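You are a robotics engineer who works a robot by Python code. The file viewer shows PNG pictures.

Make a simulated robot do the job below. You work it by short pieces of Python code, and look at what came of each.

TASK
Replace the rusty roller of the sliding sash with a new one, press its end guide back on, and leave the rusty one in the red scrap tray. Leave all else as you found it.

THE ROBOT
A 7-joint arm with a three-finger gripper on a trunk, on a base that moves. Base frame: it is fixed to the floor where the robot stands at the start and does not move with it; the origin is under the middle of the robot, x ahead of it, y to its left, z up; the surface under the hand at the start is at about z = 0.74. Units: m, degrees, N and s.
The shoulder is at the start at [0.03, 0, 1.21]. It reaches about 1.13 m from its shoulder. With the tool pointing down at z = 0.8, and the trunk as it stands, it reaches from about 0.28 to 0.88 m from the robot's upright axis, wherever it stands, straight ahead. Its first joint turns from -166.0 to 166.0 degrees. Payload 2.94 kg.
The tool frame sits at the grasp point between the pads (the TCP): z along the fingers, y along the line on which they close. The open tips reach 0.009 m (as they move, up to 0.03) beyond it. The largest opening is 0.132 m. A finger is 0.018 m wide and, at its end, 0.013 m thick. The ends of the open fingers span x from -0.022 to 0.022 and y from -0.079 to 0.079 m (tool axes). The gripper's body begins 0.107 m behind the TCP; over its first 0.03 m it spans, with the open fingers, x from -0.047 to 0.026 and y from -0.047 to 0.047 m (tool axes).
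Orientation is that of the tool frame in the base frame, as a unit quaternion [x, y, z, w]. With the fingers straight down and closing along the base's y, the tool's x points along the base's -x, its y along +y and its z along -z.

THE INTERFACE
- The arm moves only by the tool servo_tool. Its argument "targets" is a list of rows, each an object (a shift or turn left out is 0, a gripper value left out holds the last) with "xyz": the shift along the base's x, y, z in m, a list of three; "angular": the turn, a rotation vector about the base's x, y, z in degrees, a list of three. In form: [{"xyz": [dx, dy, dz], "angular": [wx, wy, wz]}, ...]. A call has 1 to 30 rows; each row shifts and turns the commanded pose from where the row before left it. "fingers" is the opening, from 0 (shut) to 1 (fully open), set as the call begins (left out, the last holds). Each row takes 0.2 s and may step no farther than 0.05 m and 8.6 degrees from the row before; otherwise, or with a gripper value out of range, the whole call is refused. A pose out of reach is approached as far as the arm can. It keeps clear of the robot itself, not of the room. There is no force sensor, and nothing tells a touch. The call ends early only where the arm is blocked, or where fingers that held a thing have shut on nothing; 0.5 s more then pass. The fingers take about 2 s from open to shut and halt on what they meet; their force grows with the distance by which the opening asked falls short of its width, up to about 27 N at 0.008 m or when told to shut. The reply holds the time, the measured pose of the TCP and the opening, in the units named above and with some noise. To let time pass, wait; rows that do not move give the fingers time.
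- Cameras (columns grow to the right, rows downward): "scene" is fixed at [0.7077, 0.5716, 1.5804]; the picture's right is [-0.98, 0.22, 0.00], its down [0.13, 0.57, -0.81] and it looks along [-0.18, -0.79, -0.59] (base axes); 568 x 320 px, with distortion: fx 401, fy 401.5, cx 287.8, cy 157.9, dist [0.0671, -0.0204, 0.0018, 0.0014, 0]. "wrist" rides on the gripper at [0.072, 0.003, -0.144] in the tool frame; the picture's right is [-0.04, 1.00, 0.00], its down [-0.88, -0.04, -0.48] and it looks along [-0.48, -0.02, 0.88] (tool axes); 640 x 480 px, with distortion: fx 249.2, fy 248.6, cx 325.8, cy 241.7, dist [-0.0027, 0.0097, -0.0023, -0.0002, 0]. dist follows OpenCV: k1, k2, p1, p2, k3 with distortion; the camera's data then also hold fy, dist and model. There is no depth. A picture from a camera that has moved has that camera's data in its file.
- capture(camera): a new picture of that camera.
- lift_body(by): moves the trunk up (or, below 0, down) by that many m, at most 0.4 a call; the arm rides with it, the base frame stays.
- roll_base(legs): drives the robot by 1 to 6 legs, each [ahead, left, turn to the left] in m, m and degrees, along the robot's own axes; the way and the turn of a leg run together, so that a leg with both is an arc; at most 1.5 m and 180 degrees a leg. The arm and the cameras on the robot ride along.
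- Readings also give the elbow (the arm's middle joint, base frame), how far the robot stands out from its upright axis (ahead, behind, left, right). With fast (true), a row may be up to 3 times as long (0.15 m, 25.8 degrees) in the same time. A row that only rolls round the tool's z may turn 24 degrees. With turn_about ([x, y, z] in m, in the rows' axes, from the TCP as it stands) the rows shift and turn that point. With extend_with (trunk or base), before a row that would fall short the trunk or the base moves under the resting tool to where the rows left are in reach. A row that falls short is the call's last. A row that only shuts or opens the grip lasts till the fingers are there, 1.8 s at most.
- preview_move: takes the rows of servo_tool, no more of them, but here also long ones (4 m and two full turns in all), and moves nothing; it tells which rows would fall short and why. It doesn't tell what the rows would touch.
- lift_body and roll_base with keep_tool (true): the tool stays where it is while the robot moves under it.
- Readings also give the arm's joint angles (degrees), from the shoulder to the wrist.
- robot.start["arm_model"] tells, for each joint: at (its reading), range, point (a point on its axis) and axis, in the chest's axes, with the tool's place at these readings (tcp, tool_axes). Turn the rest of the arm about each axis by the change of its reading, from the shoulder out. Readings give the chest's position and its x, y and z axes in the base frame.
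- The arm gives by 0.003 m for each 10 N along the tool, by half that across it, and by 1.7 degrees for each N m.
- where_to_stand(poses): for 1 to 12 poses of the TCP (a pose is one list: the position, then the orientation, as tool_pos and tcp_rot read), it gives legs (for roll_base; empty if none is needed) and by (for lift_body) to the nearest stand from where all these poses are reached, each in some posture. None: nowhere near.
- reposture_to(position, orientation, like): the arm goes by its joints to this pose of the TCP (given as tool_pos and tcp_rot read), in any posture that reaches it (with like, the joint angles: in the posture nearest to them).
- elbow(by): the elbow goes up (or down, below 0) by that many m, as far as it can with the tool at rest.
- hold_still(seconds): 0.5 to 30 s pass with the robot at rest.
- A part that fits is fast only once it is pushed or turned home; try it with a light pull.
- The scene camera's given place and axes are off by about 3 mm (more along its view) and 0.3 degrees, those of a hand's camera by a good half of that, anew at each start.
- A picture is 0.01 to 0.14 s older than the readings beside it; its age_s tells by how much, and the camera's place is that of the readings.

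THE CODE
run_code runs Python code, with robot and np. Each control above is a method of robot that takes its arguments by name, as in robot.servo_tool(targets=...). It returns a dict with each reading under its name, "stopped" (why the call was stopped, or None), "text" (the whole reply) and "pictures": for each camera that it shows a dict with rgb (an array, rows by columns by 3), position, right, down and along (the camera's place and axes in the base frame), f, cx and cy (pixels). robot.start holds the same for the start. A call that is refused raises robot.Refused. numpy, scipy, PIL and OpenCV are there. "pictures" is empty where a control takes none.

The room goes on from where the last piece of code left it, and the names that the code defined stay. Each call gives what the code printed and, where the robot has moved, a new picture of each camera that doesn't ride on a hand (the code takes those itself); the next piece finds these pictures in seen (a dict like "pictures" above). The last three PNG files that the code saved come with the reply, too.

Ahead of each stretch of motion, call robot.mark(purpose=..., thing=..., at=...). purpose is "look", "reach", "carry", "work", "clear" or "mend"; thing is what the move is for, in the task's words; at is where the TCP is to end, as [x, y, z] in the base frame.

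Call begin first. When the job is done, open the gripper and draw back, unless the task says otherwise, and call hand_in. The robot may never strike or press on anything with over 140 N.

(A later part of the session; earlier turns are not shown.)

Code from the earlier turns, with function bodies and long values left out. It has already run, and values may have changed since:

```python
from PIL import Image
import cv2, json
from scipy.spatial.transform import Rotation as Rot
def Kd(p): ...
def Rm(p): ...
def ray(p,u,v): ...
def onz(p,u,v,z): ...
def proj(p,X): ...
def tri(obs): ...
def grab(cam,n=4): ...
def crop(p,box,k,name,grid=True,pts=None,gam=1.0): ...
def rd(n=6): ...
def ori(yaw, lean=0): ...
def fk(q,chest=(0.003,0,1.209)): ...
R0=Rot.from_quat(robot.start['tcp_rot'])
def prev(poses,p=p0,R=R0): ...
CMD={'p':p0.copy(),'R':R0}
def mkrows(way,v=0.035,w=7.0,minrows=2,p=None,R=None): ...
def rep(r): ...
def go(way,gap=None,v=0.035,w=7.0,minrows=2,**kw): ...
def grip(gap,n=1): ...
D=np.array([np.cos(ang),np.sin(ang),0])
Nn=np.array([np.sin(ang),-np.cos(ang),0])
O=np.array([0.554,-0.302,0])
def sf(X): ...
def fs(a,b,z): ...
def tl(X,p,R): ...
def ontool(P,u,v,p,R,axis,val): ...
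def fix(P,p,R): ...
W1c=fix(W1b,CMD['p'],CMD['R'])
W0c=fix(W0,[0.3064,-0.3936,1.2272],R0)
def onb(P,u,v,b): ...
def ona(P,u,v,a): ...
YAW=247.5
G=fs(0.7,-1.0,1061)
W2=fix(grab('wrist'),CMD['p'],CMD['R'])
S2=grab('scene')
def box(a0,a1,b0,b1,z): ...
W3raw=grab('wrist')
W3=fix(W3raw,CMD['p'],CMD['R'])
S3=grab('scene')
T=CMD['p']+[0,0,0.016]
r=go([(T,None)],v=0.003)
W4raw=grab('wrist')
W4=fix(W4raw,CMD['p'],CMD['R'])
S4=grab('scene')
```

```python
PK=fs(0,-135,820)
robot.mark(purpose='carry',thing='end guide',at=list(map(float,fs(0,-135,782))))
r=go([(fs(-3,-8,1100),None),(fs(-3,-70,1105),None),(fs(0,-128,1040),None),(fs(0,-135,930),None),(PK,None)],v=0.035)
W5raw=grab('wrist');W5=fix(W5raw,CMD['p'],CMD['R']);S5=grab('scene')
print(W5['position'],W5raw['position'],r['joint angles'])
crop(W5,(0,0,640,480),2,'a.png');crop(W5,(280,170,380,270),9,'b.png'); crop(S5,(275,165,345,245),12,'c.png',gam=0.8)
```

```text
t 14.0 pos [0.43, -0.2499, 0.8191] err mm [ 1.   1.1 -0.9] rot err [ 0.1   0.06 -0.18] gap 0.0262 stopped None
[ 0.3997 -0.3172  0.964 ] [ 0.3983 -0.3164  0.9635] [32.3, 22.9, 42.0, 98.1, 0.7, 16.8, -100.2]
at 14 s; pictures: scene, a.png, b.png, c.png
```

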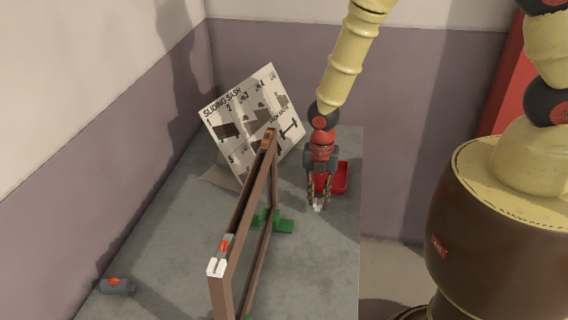

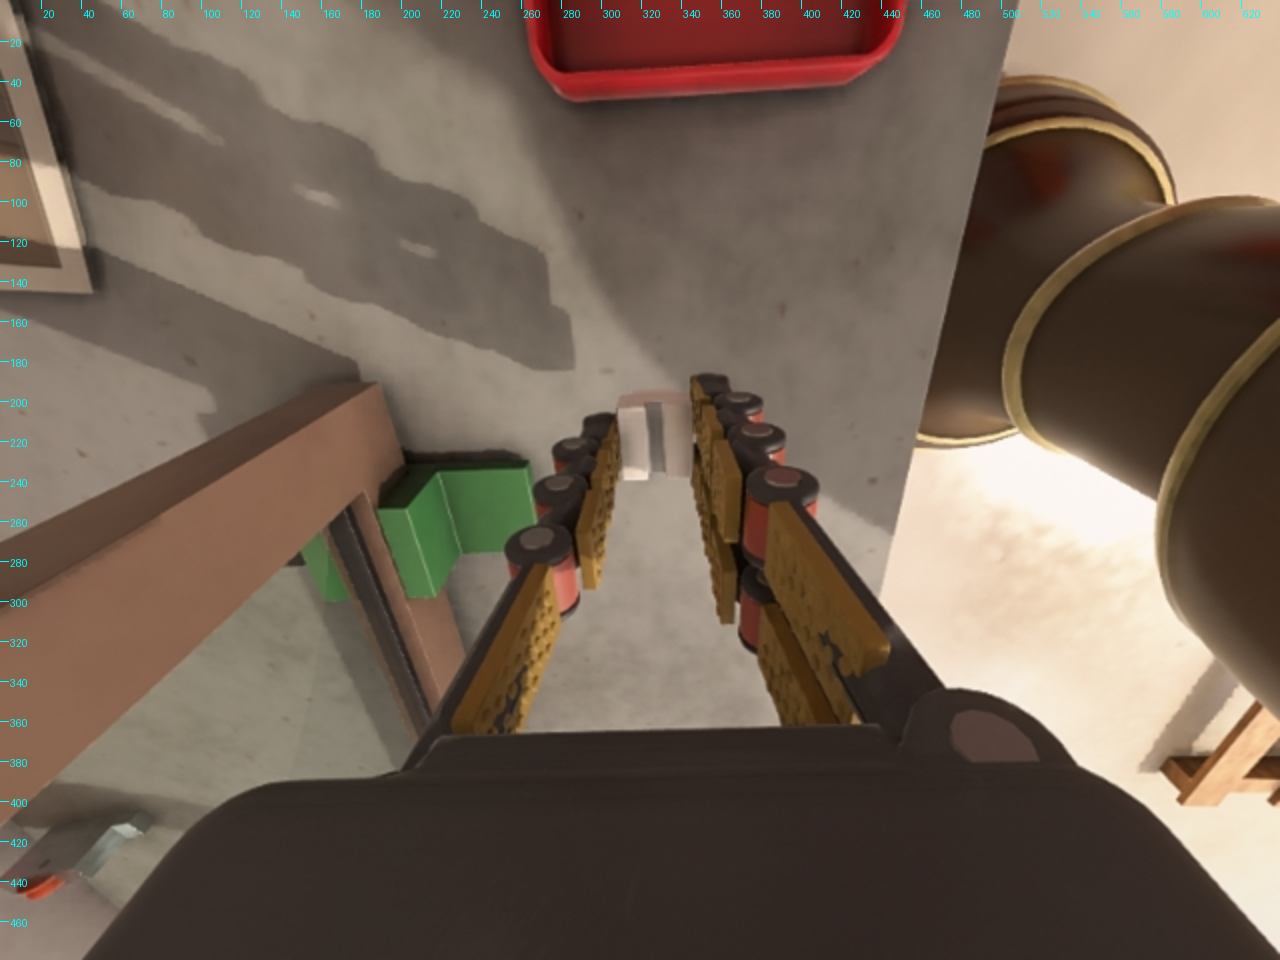

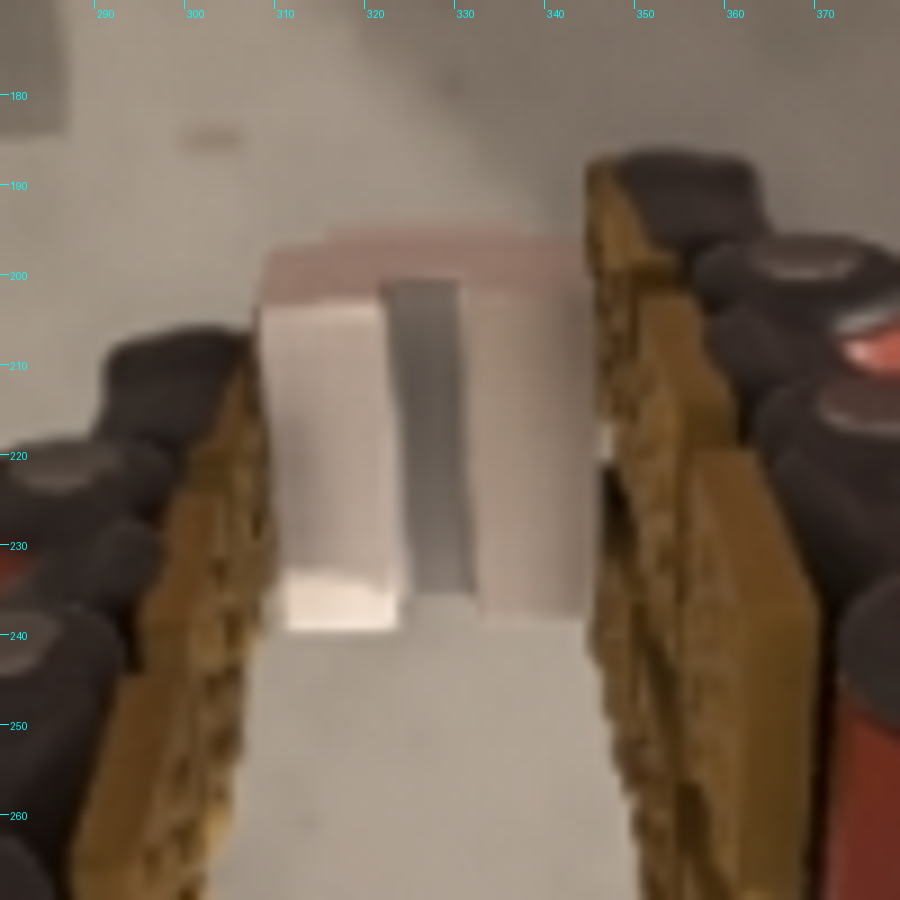

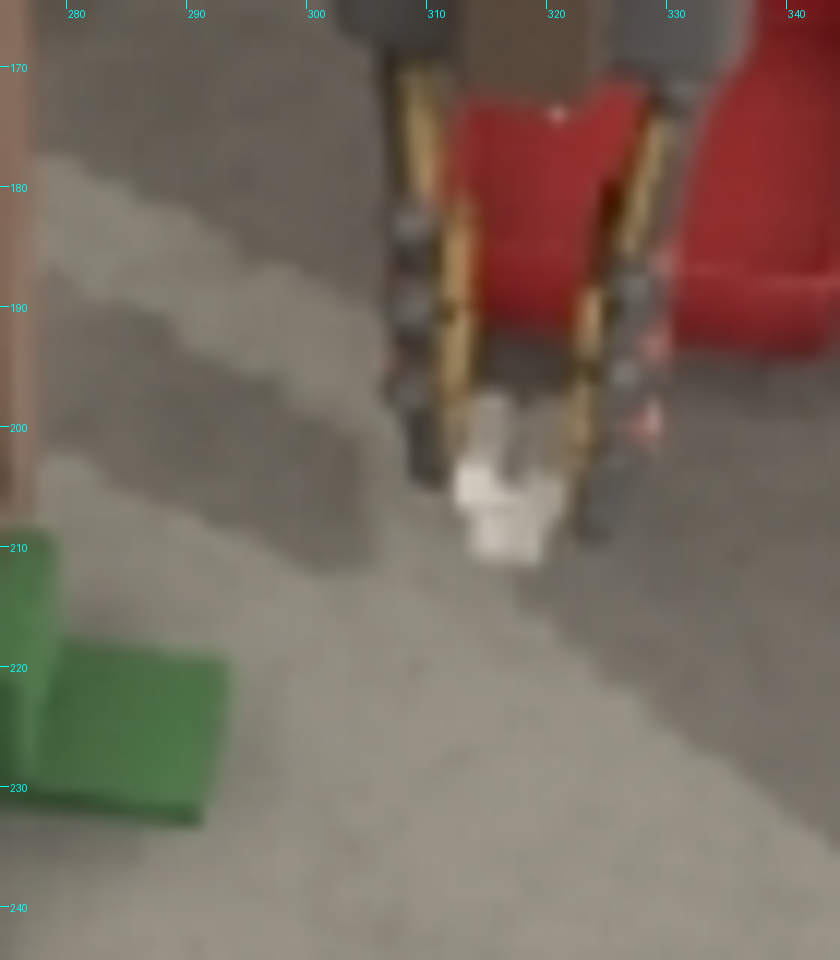

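```python
p,R=CMD['p'],CMD['R']
for uv in [(314,203.2),(314,206.7),(316.5,211.2),(315,197.2)]: print(ontool(S5,*uv,p,R,0,-0.013 if uv[1]>200 else .015))
print('wrist',ontool(W4,326.7,202.3,W4['tp'],R,2,0.0187),ontool(W4,326.5,196.1,W4['tp'],R,0,0.0153))
for x in (0.0125,0.0115,0.0105): print(ontool(W4,315.4,194.4,W4['tp'],R,0,x),ontool(W4,337.8,193.4,W4['tp'],R,0,x))
def ortho(P,a0,a1,b0,b1,z,res=1.0):
    A,B=np.meshgrid(np.arange(a0,a1,res),np.arange(b1,b0,-res),indexing='ij')
    X=O+A[...,None]*D/1000+B[...,None]*Nn/1000+[0,0,z/1000]
    uv=proj(P,X.reshape(-1,3)).reshape(A.shape+(2,)).astype(np.float32)
    return cv2.remap(P['rgb'],uv[...,0],uv[...,1],cv2.INTER_CUBIC)
ims=[ortho(P,-150,120,-260,-20,740,0.5) for P in (W0c,W2,W5)]
Image.fromarray(np.hstack(ims)).save('a.png')
crop(W5,(170,180,290,310),8,'b.png')
crop(W5,(0,385,100,465),10,'c.png')
```

```text
[-13.  -15.1  15.3]
[-13.  -14.6  28.6]
[-13.   -6.7  44.9]
[ 15.  -15.4  17. ]
wrist [15.2 -0.1 18.7] [15.3 -0.2 31.8]
[12.5 -9.  45.9] [12.5  8.6 46. ]
[11.5 -9.1 49.1] [11.5  8.7 49.2]
[10.5 -9.3 52.2] [10.5  8.8 52.4]
at 14 s; pictures: a.png, b.png, c.png
```

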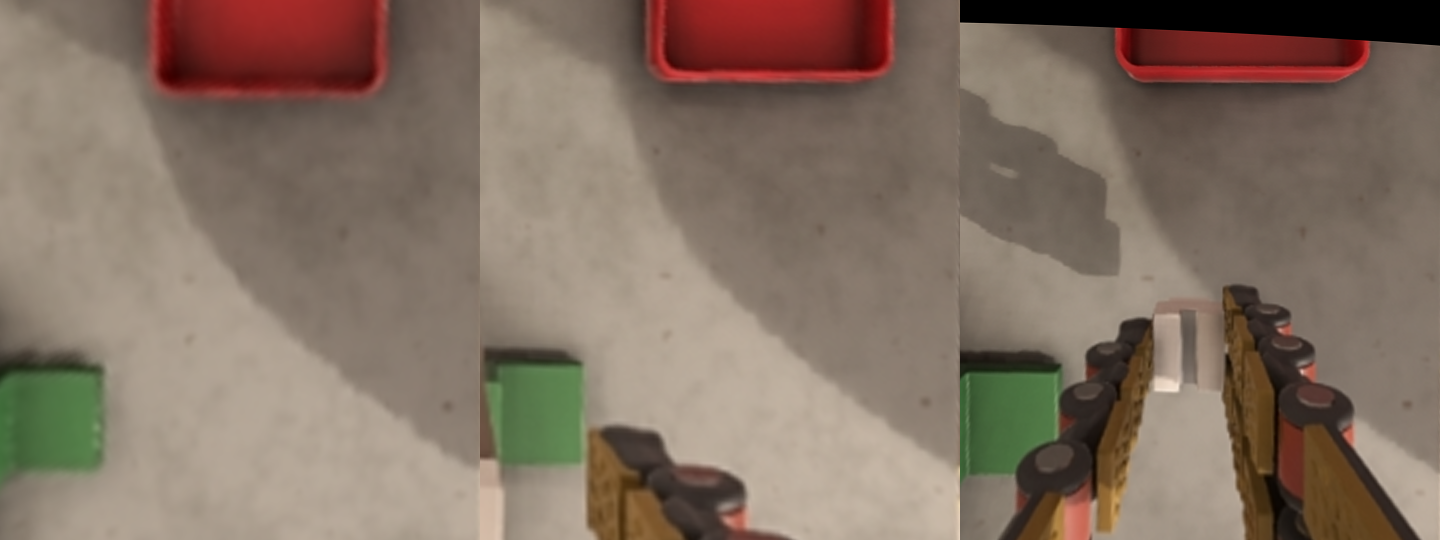

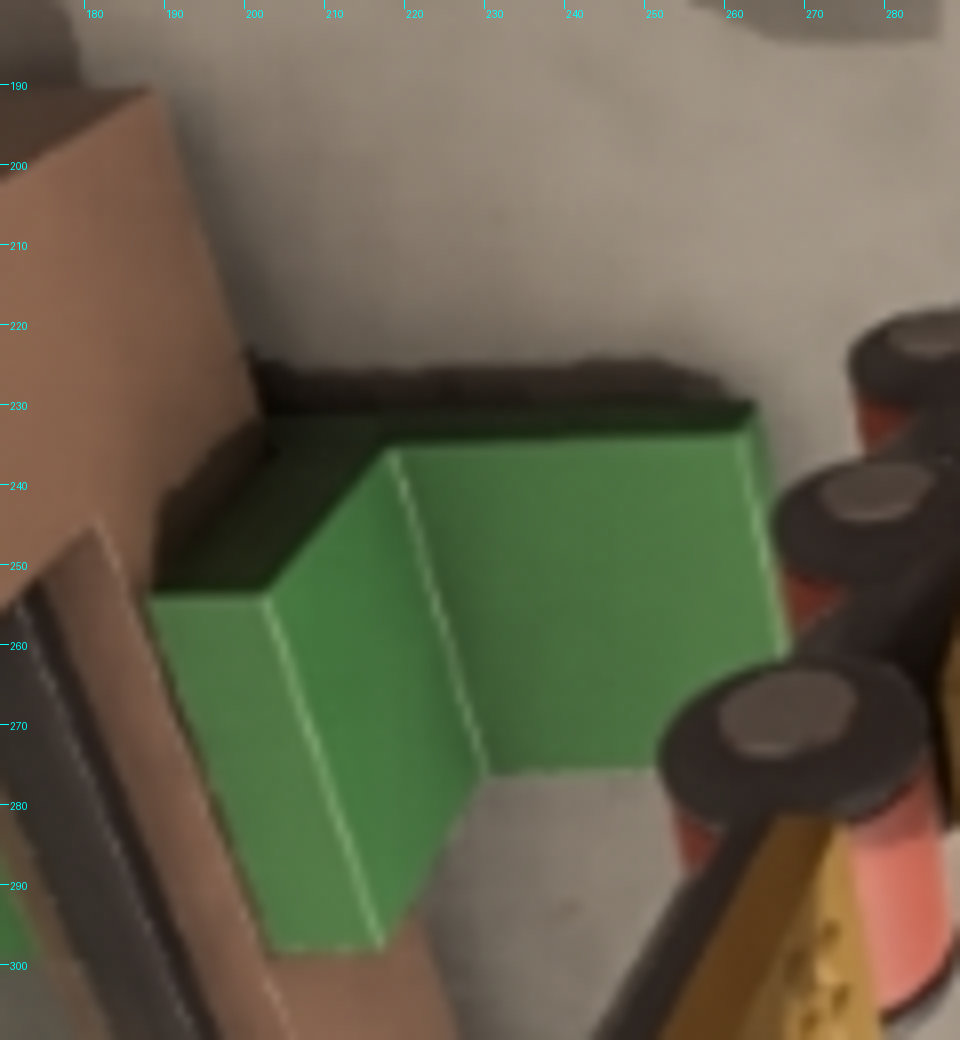

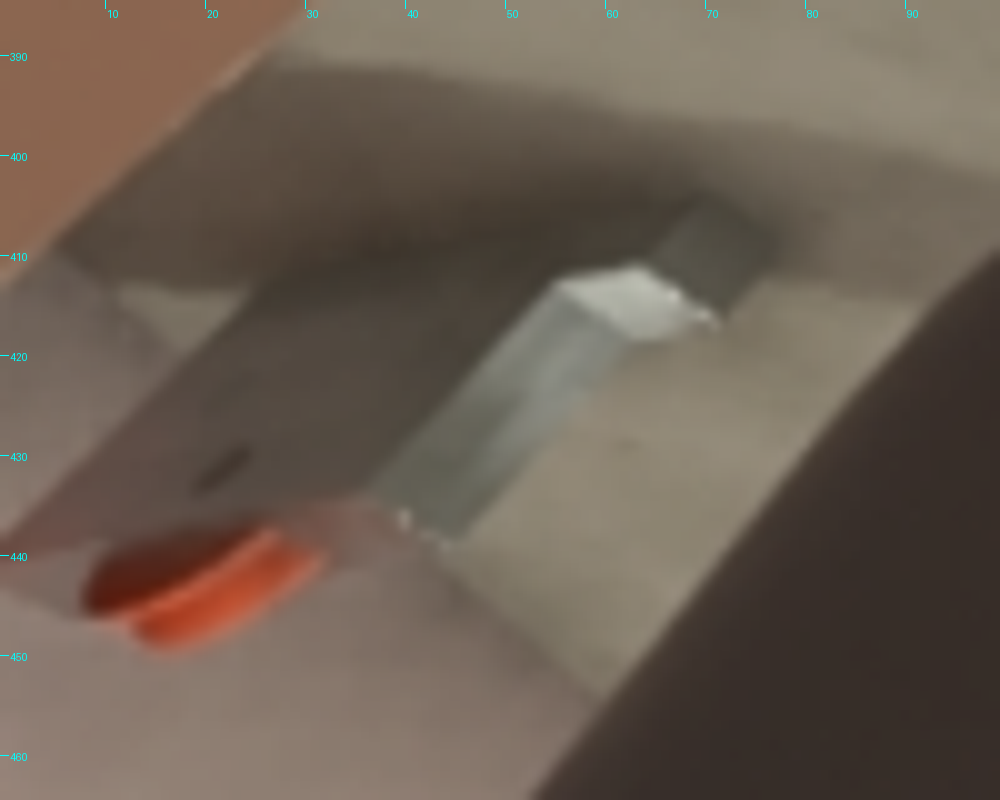

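```python
PK=fs(0,-135,786)
robot.mark(purpose='carry',thing='end guide',at=list(map(float,PK)))
r=go([(PK,None)],v=0.011)
W6=fix(grab('wrist'),CMD['p'],CMD['R']);S6=grab('scene')
crop(W6,(280,170,380,270),9,'b.png'); crop(S6,(275,175,345,245),12,'c.png',gam=0.8)
```

```text
t 15.5 pos [0.4299, -0.2509, 0.7866] err mm [0.9 0.1 0.6] rot err [ 0.25  0.03 -0.34] gap 0.0262 stopped None
at 16 s; pictures: scene, b.png, c.png
```

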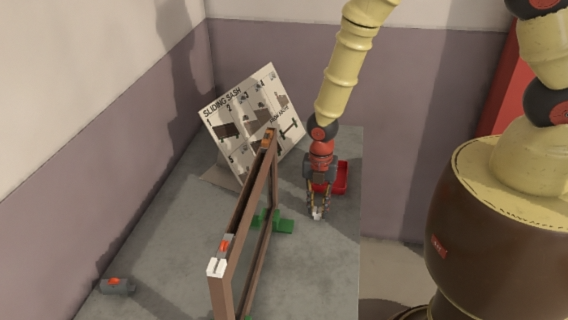

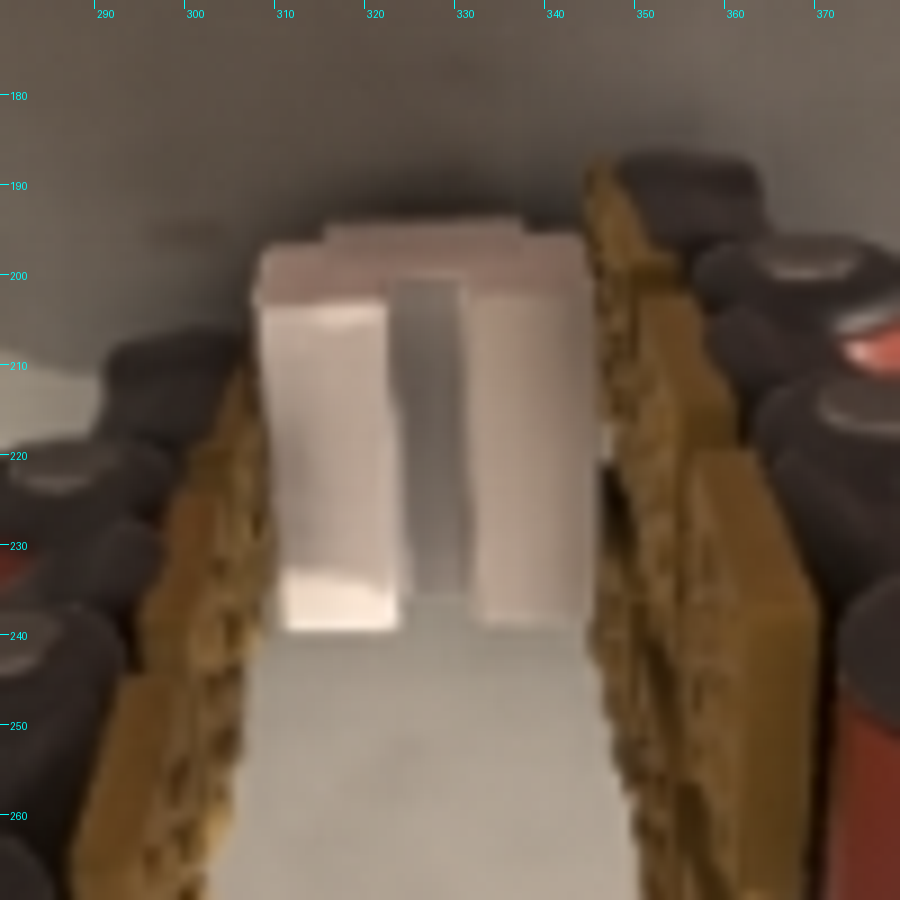

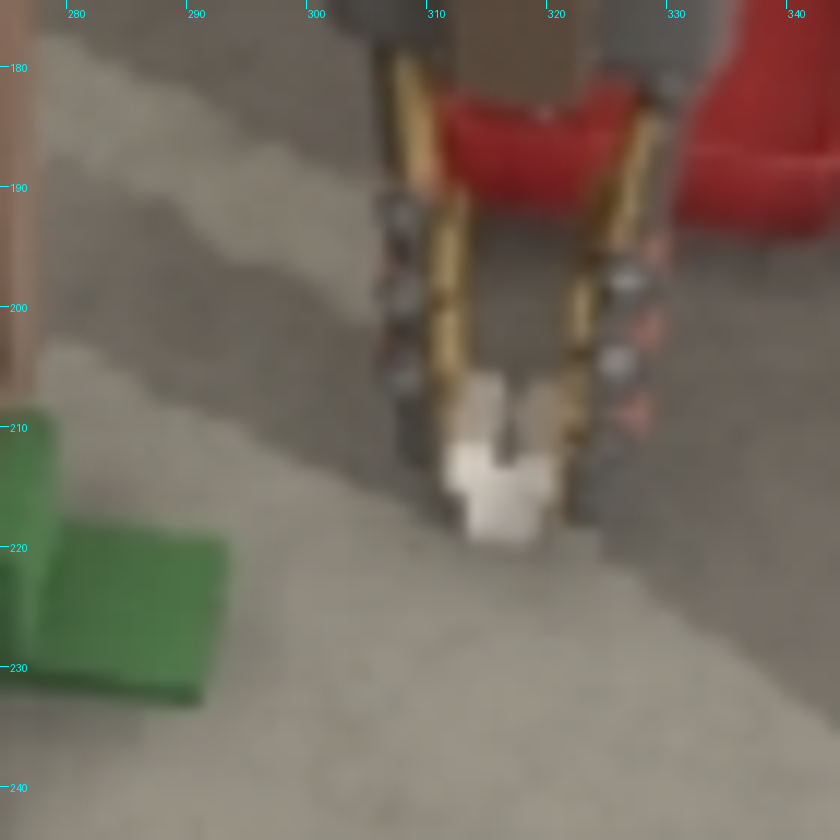

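```python
robot.mark(purpose='clear',thing='end guide',at=list(map(float,PK)))
r=grip(0.045)
W7=fix(grab('wrist'),CMD['p'],CMD['R'])
robot.mark(purpose='reach',thing='rusty roller',at=list(map(float,fs(45,-0.5,1061))))
r=go([(fs(0,-135,850),None),(fs(15,-125,1040),None),(fs(35,-65,1103),None),(fs(45,-0.5,1090),None)],v=0.04)
W8raw=grab('wrist');W8=fix(W8raw,CMD['p'],CMD['R']);S8=grab('scene')
print(W8['position'],W8raw['position'])
crop(W7,(280,170,380,270),7,'a.png');crop(W8,(280,140,380,290),8,'b.png',pts=proj(W8,box(-13.4,15,-14,12,1029.5)+box(15,75.5,-8.8,8.4,1038)),gam=0.75); crop(S8,(235,85,345,245),6,'c.png',gam=0.8)
```

```text
t 16.5 pos [0.4306, -0.2498, 0.7849] err mm [ 1.6  1.2 -1.1] rot err [ 0.25  0.03 -0.34] gap 0.0456 stopped None
t 19.9 pos [0.5722, -0.2578, 1.09] err mm [1.7 2.3 0. ] rot err [ 0.25  0.03 -0.34] gap 0.0456 stopped None
[ 0.5413 -0.3264  1.234 ] [ 0.5412 -0.3235  1.2323]
at 20 s; pictures: scene, a.png, b.png, c.png
```

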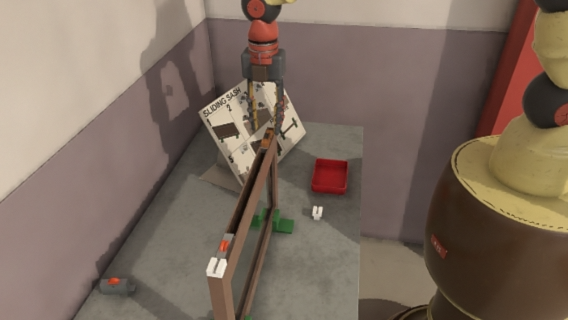

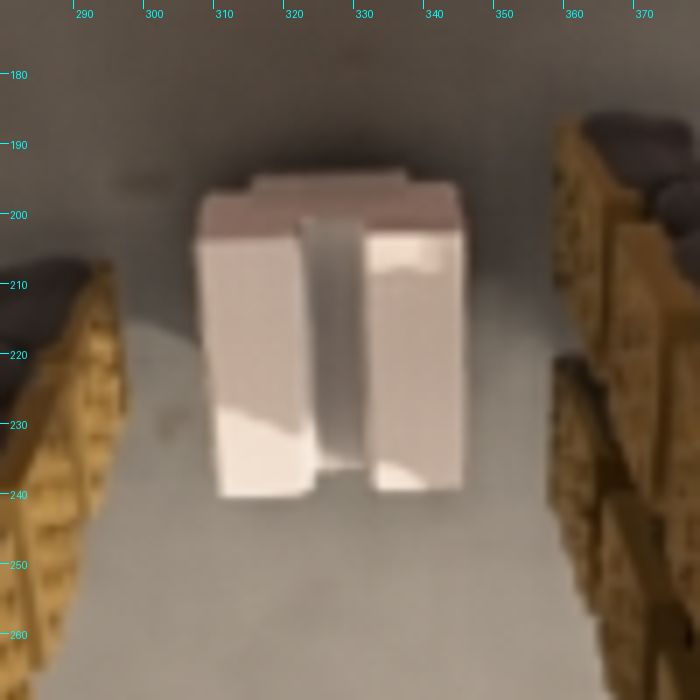

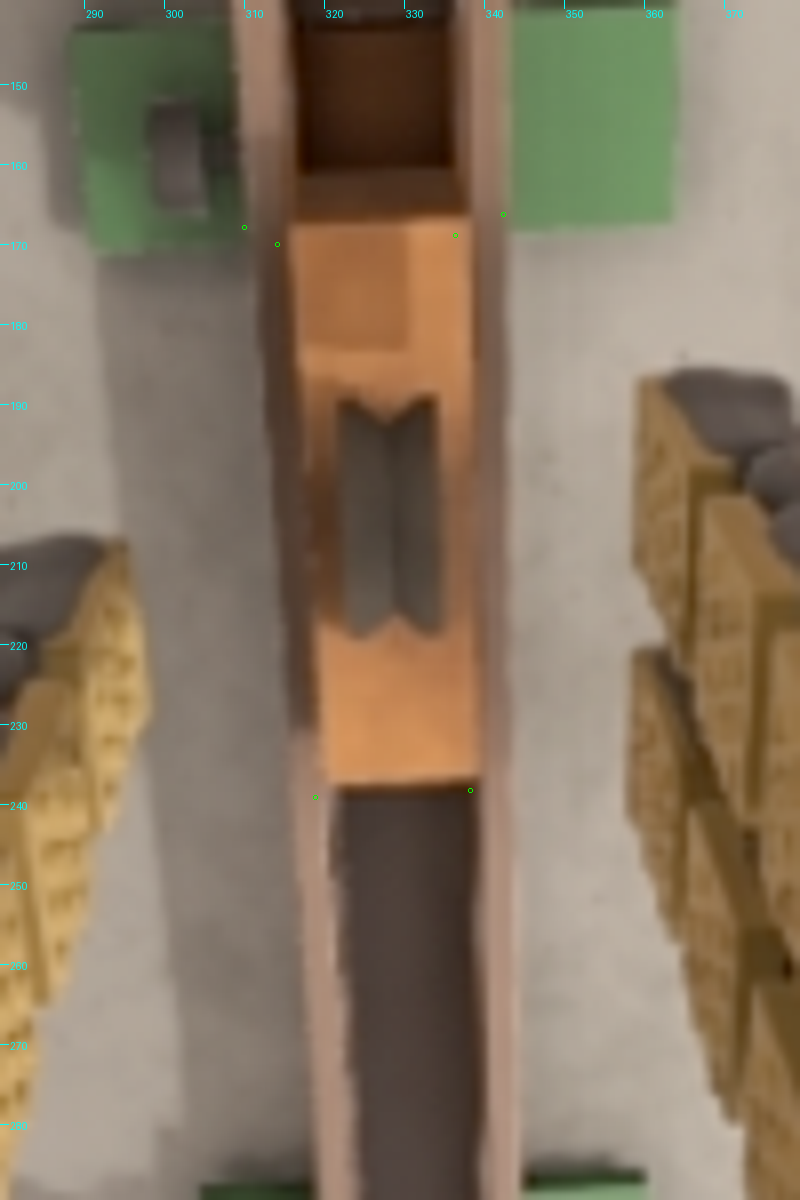

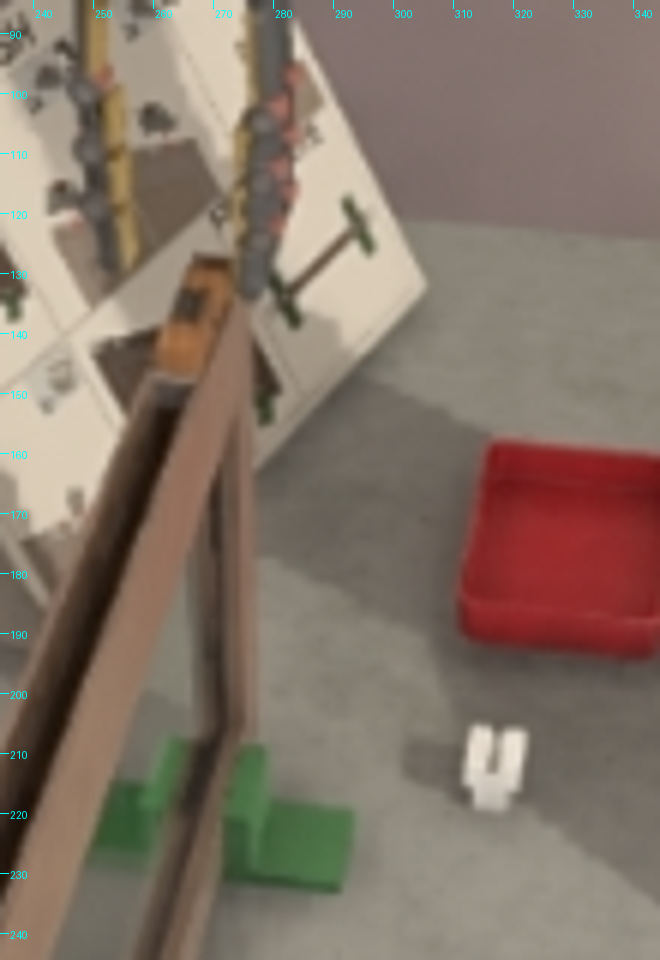

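```python
crop(W8,(295,110,360,180),14,'a.png',gam=0.65)
crop(W3,(335,178,375,215),20,'b.png',gam=0.75)
crop(W8,(350,178,390,215),20,'c.png',gam=0.75)
for uv in [(315.6,167.4),(338.3,166.4),(339.3,236.8),(320.4,237.6)]: print(sf(onz(W8,*uv,1.038)))
```

```text
[  13.     7.1 1038. ]
[  13.1  -10.3 1038. ]
[  74.    -9.7 1038. ]
[  74.    7. 1038.]
at 20 s; pictures: a.png, b.png, c.png
```

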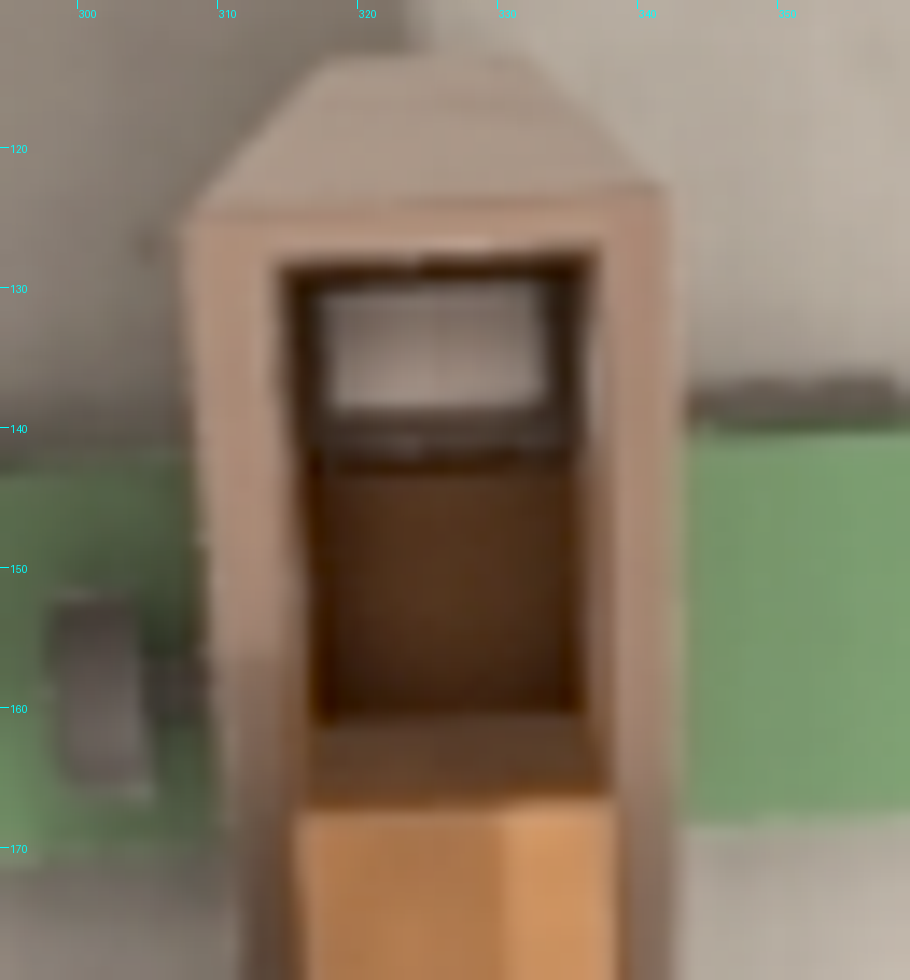

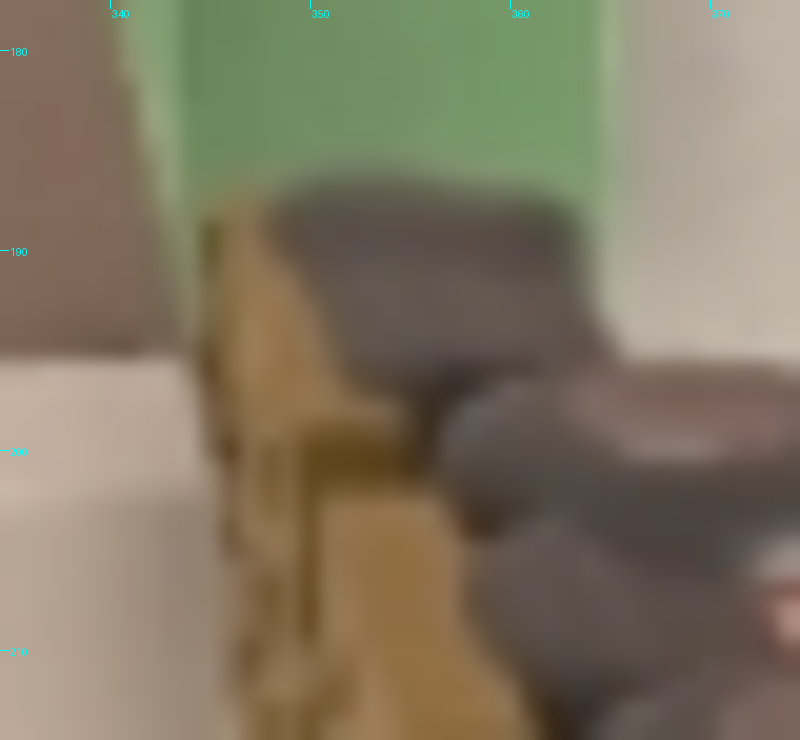

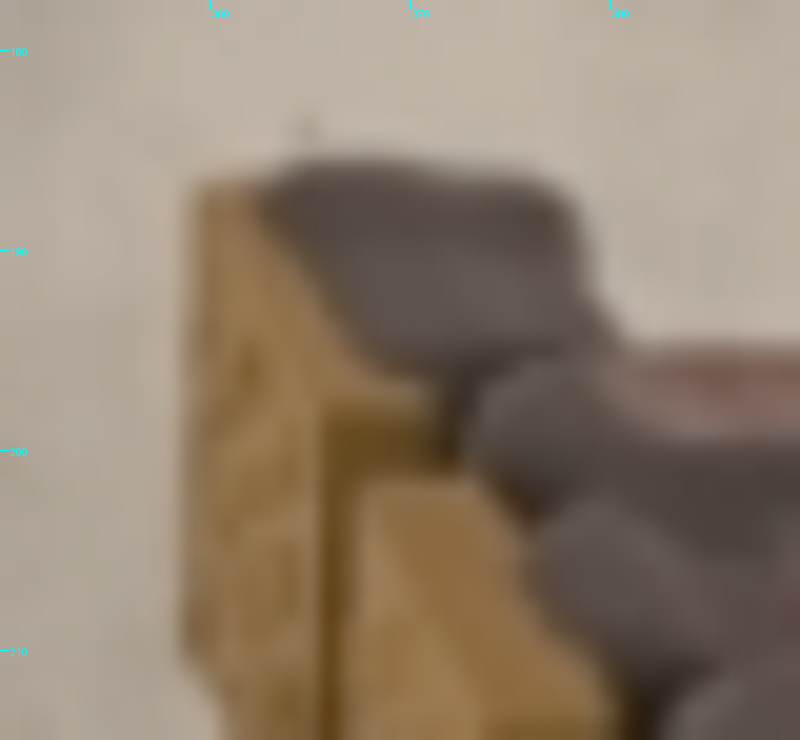

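```python
T=fs(43.5,-1.3,1059)
robot.mark(purpose='reach',thing='rusty roller',at=list(map(float,T)))
r=go([(T,None)],v=0.012)
W9raw=grab('wrist');W9=fix(W9raw,CMD['p'],CMD['R']);S9=grab('scene')
print(W9['position'],W9raw['position'])
crop(W9,(280,120,380,270),8,'b.png',pts=proj(W9,box(-15,13,-14.5,11.5,1029.5)+box(13,74,-10,7,1038)),gam=0.75); crop(S9,(235,95,305,175),12,'c.png',gam=0.8)
```

```text
t 21.5 pos [0.5698, -0.2593, 1.0576] err mm [ 0.6  1.9 -1.4] rot err [ 0.25  0.03 -0.18] gap 0.0456 stopped None
[ 0.54   -0.3275  1.203 ] [ 0.5382 -0.326   1.2002]
at 21 s; pictures: scene, b.png, c.png
```

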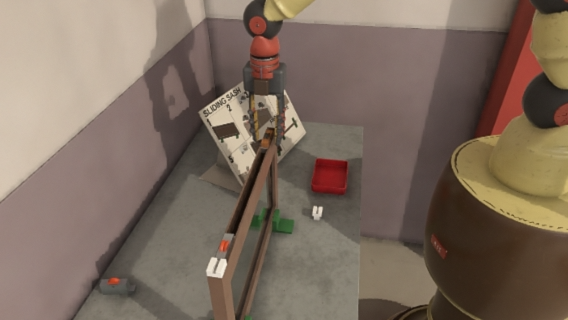

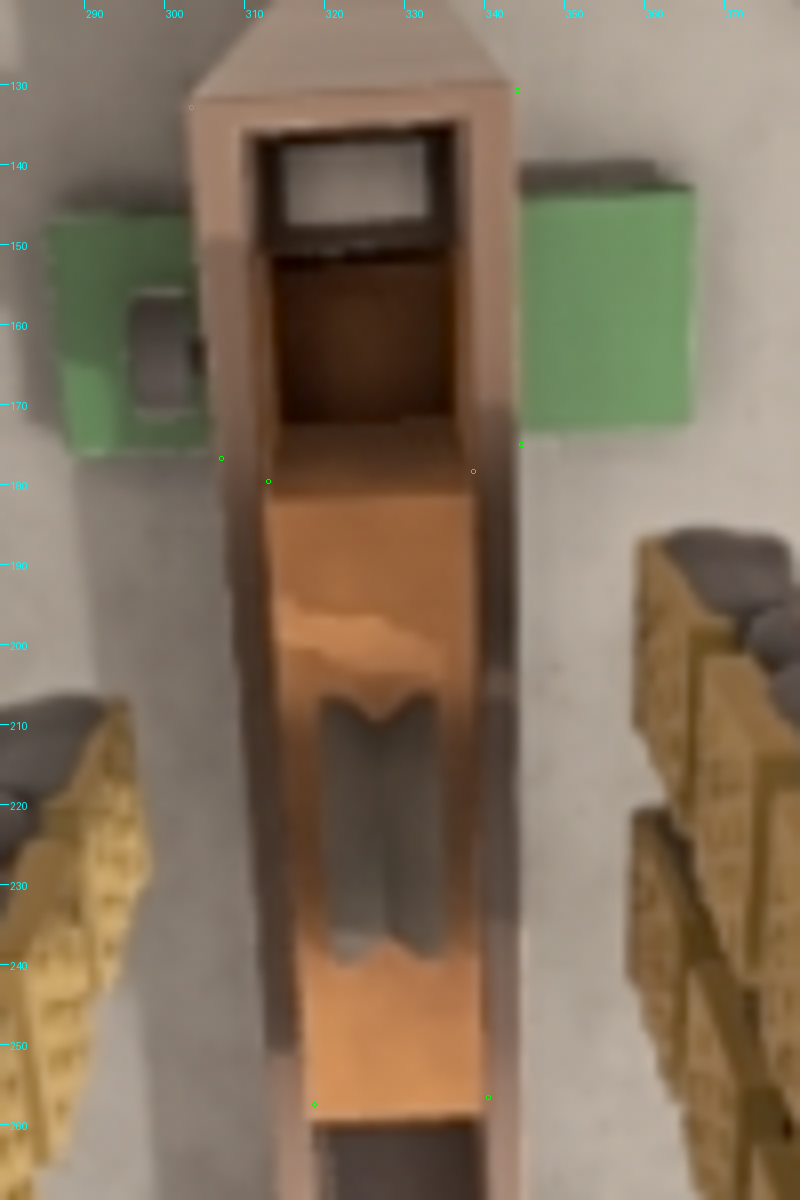

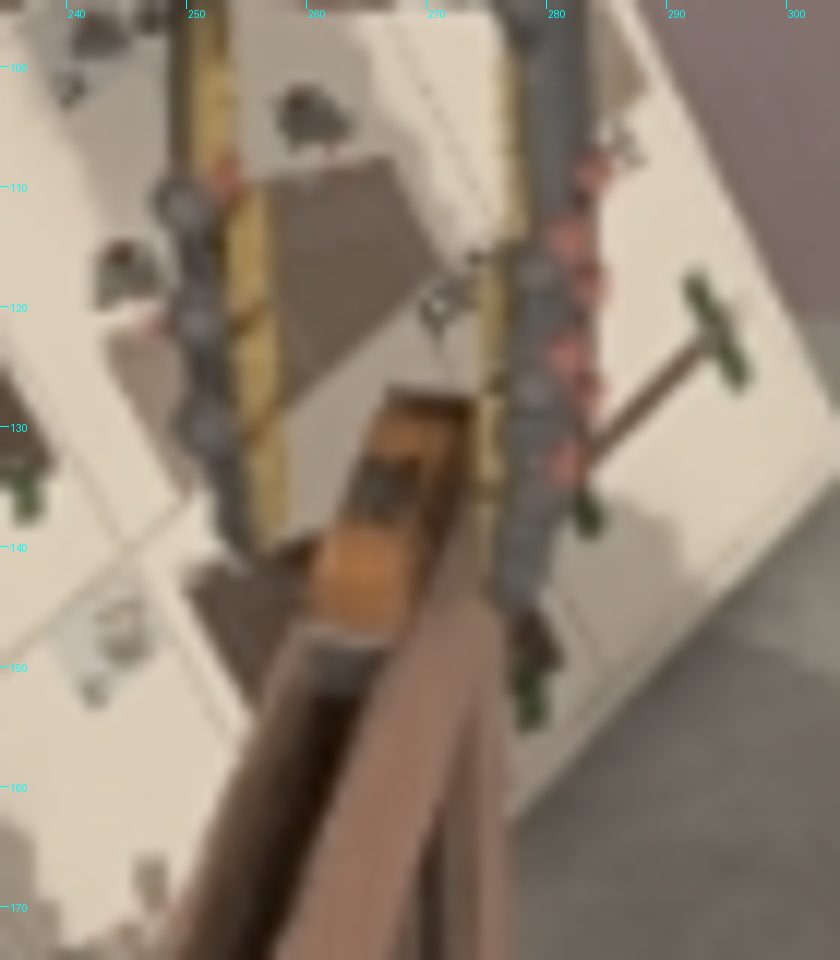

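```python
from scipy.optimize import least_squares
V={'0':W0c,'1':W1c,'2':W2,'3':W3,'4':W4,'5':W5,'8':W8,'9':W9}
OB={'A1':{'1':(313.7,174.1),'2':(307.7,196.7),'3':(309,196.7),'8':(307.2,124.6),'9':(303.2,131.7),'0':(373,307.5)},
'A2':{'1':(338.5,173),'2':(342.7,195.3),'3':(344,195.3),'8':(341.8,122.6),'9':(343.5,129.3),'0':(379.5,297.6)},
'R1':{'8':(315.6,167.4),'9':(312.4,182)},'R2':{'8':(338.3,166.4),'9':(338.6,181)},
'R3':{'0':(422.3,315.5),'1':(336,252.7),'2':(339.3,298.5),'3':(340.4,298.6),'4':(342,286.8),'8':(339.3,236.8),'9':(339.5,258.8)},
'R4':{'0':(418.5,322.3),'1':(321.2,253.4),'2':(319.8,298.8),'3':(321.2,299),'4':(323.5,287.6),'8':(320.4,237.6),'9':(317.8,259.5)},
'F1':{'0':(384,216.5),'1':(359.5,162.3),'2':(365.5,169),'3':(365.6,169),'4':(365.5,166.7),'5':(262.3,233.6),'8':(364.5,140.2),'9':(366.5,142.5)},
'F2':{'0':(399.3,221),'1':(358.8,185.7),'2':(364.8,195.3),'8':(363.7,167.6),'9':(366,172.2)},
'F3':{'1':(293.5,164.5),'2':(289,172),'3':(288.7,172),'4':(291,169.6),'8':(288,143),'9':(285.3,146.3)},
'F4':{'1':(355.8,290),'2':(361,309.5),'3':(361,309.5),'8':(360.3,287)},
'F5':{'1':(305.5,291),'2':(305,311.3),'3':(304.8,311),'8':(304.5,289)},
'G1':{'1':(312.7,177.1),'2':(306.4,203.4),'3':(307.7,203.2),'0':(374.3,313.2)},
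'G2':{'1':(339.5,176.3),'2':(344.2,202),'3':(345.6,202),'0':(380.3,302.5)},
'G3':{'1':(339.8,203.6),'2':(344.4,238.4),'3':(345.4,238.4),'0':(395.3,306.5)},
'G4':{'1':(314.5,204.8),'2':(309.6,239.7),'3':(311,239.7),'0':(389,317.5)}}
PRI={'0':([0.3064,-0.3936,1.2272],R0),'1':([0.5525,-0.3019,1.1422],ori(247.8)),
'2':([0.551,-0.3,1.0616],Rot.from_rotvec([.1,-.2,-.18],degrees=True)*ori(YAW)),
'3':([0.5523,-0.2995,1.0606],Rot.from_rotvec([.15,0,-.18],degrees=True)*ori(YAW)),
'4':([0.555,-0.3,1.0774],Rot.from_rotvec([.1,.06,-.18],degrees=True)*ori(YAW)),
'5':([0.4297,-0.25,0.8193],Rot.from_rotvec([.1,.06,-.18],degrees=True)*ori(YAW)),
'8':([0.5720,-0.2576,1.0893],Rot.from_rotvec([.25,.03,-.3],degrees=True)*ori(YAW)),
'9':([0.5694,-0.2595,1.0572],Rot.from_rotvec([.25,.03,-.2],degrees=True)*ori(YAW))}
def BA():
    vk=list(V);pk=list(OB)
    X0=[tri([(V[v],)+uv for v,uv in OB[k].items()])[0] if k not in('R1','R2') else onz(W8,*OB[k]['8'],1.039) for k in pk]
    def un(x):
        C={v:fix(V[v],np.array(PRI[v][0])+x[6*i:6*i+3]*1e-3,Rot.from_rotvec(x[6*i+3:6*i+6],degrees=True)*PRI[v][1]) for i,v in enumerate(vk)}
        P={k:X0[j]+x[6*len(vk)+3*j:][:3]*1e-3 for j,k in enumerate(pk)}; return C,P
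    def f(x):
        C,P=un(x); e=[]
        for v in vk:
            ks=[k for k in pk if v in OB[k]]
            e.append(((proj(C[v],[P[k] for k in ks])-[OB[k][v] for k in ks])/0.3).ravel())
        e.append((x[:6*len(vk)].reshape(-1,6)/[.8,.8,.8,.12,.12,.12]).ravel())
        for g in (['A1','A2'],['R1','R2','R3','R4'],['F1','F2','F3','F4','F5'],['G1','G2','G3','G4']):
            z=np.array([P[k][2] for k in g]); e.append((z-z.mean())/1e-4)
        e.append(np.array([(P['A1']-P['G1'])@D,(P['A2']-P['G2'])@D])/3e-4)
        return np.concatenate(e)
    s=least_squares(f,np.zeros(6*len(vk)+3*len(pk)),loss='soft_l1',diff_step=None,x_scale=1.0,max_nfev=30)
    print('cost',s.cost,len(s.fun)); return un(s.x)
CB,PB=BA()
for k in PB: print(k,sf(PB[k]),tl(PB[k],CB['9']['tp'],CB['9']['tR']))
for v in CB: print(v,sf(CB[v]['tp']),sf(V[v]['tp']),np.round((CB[v]['tR']*ori(YAW).inv()).as_rotvec(degrees=True),2))
print('tips 45',ontool(W8,359,186.4,W8['tp'],W8['tR'],0,0.022),'26',ontool(W3,345,187.4,W3['tp'],W3['tR'],0,0.022))
```

```text
cost 30.91252882854704 211
A1 [ -14.2   10.6 1031.5] [ 59.5 -13.   24.9]
A2 [ -14.1  -14.6 1031.5] [59.6 12.2 24.9]
R1 [  14.8    6.5 1041.1] [30.5 -8.7 15.5]
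R2 [  15.   -10.4 1041.1] [30.4  8.3 15.6]
R3 [  74.5   -9.5 1041.1] [-29.    7.9  15.9]
R4 [  74.3    7.1 1041.1] [-29.   -8.7  15.9]
F1 [ 31.6 -71.  749.3] [ 15.9  68.7 307.5]
F2 [ 80.6 -70.9 749.3] [-33.1  69.  307.8]
F3 [ 29.7  67.1 749.3] [ 16.6 -69.5 307.3]
F4 [370.2 -68.2 749.3] [-322.7   68.8  309.3]
F5 [368.1  69.5 749.3] [-321.8  -68.9  309.2]
G1 [ -14.2   10.7 1045.2] [ 59.4 -13.1  11.2]
G2 [ -13.9  -14.9 1045.2] [59.3 12.5 11.3]
G3 [  13.9  -14.6 1045.2] [31.5 12.5 11.4]
G4 [  13.8   10.8 1045.2] [ 31.4 -12.9  11.4]
0 [-178.3 -194.3 1227.6] [-178.4 -194.6 1227.2] [  0.18   0.01 -67.41]
1 [  -0.6   -2.3 1142.3] [  -0.5   -1.4 1142.2] [0.01 0.12 0.33]
2 [   1.6   -3.1 1061.9] [   0.7   -1.  1061. ] [ 0.06 -0.2  -0.19]
3 [   1.8   -2.1 1061.6] [   0.7   -0.  1061. ] [ 0.14 -0.01 -0.18]
4 [   2.2    0.1 1076.7] [   0.7   -0.  1077. ] [ 0.17 -0.   -0.18]
5 [   0.7 -134.7  819.1] [  -0. -135.  820.] [ 0.09  0.07 -0.19]
8 [  47.4   -0.5 1089.1] [  45.    -0.5 1090. ] [ 0.23  0.1  -0.32]
9 [  45.3   -1.8 1056.8] [  43.5   -1.3 1059. ] [ 0.31 -0.05 -0.21]
tips 45 [22.  23.1 30. ] 26 [22.  13.2 29. ]
at 21 s; pictures: none, as the robot has not moved
```

```python
S9=grab('scene',16)
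p,R=CB['9']['tp'],CB['9']['tR']
def T2W(L,p,R): return p+R.apply(np.array(L,float)/1000)
mod=T2W([(-22,23,30),(-22,36,30),(-9,-23,30),(9,-23,30),(-9,-36,30),(-29.5,8.3,15.9),(-29.5,-8.7,15.9),(-29.5,8.3,25),(-29.5,-8.7,25),(59.5,-13,24.9),(59.5,12.5,24.9),(30.5,-8.7,15.5),(30.5,8.3,15.5)],p,R)
print(proj(S9,mod))
crop(S9,(245,118,285,158),26,'a.png',pts=proj(S9,mod),gam=0.8)
crop(S8,(245,118,285,158),26,'b.png',pts=proj(S9,mod),gam=0.8)
d=dict(S9);a=S9['rgb'].astype(float);b=S8['rgb'].astype(float);b*=a[200:300,:150].mean()/b[200:300,:150].mean();d['rgb']=np.clip(128+2*(a-b),0,255).astype(np.uint8)
crop(d,(245,118,285,158),26,'c.png',pts=proj(S9,mod))
```

```text
[[276.3377 146.1722]
 [281.5359 146.6872]
 [259.3142 141.5245]
 [260.9595 137.6881]
 [254.2511 141.028 ]
 [269.6885 142.4484]
 [262.8512 141.7783]
 [269.7874 145.5713]
 [262.9868 144.8973]
 [268.9922 126.1588]
 [278.5267 127.0379]
 [268.126  128.931 ]
 [274.6553 129.5399]]
at 21 s; pictures: a.png, b.png, c.png
```

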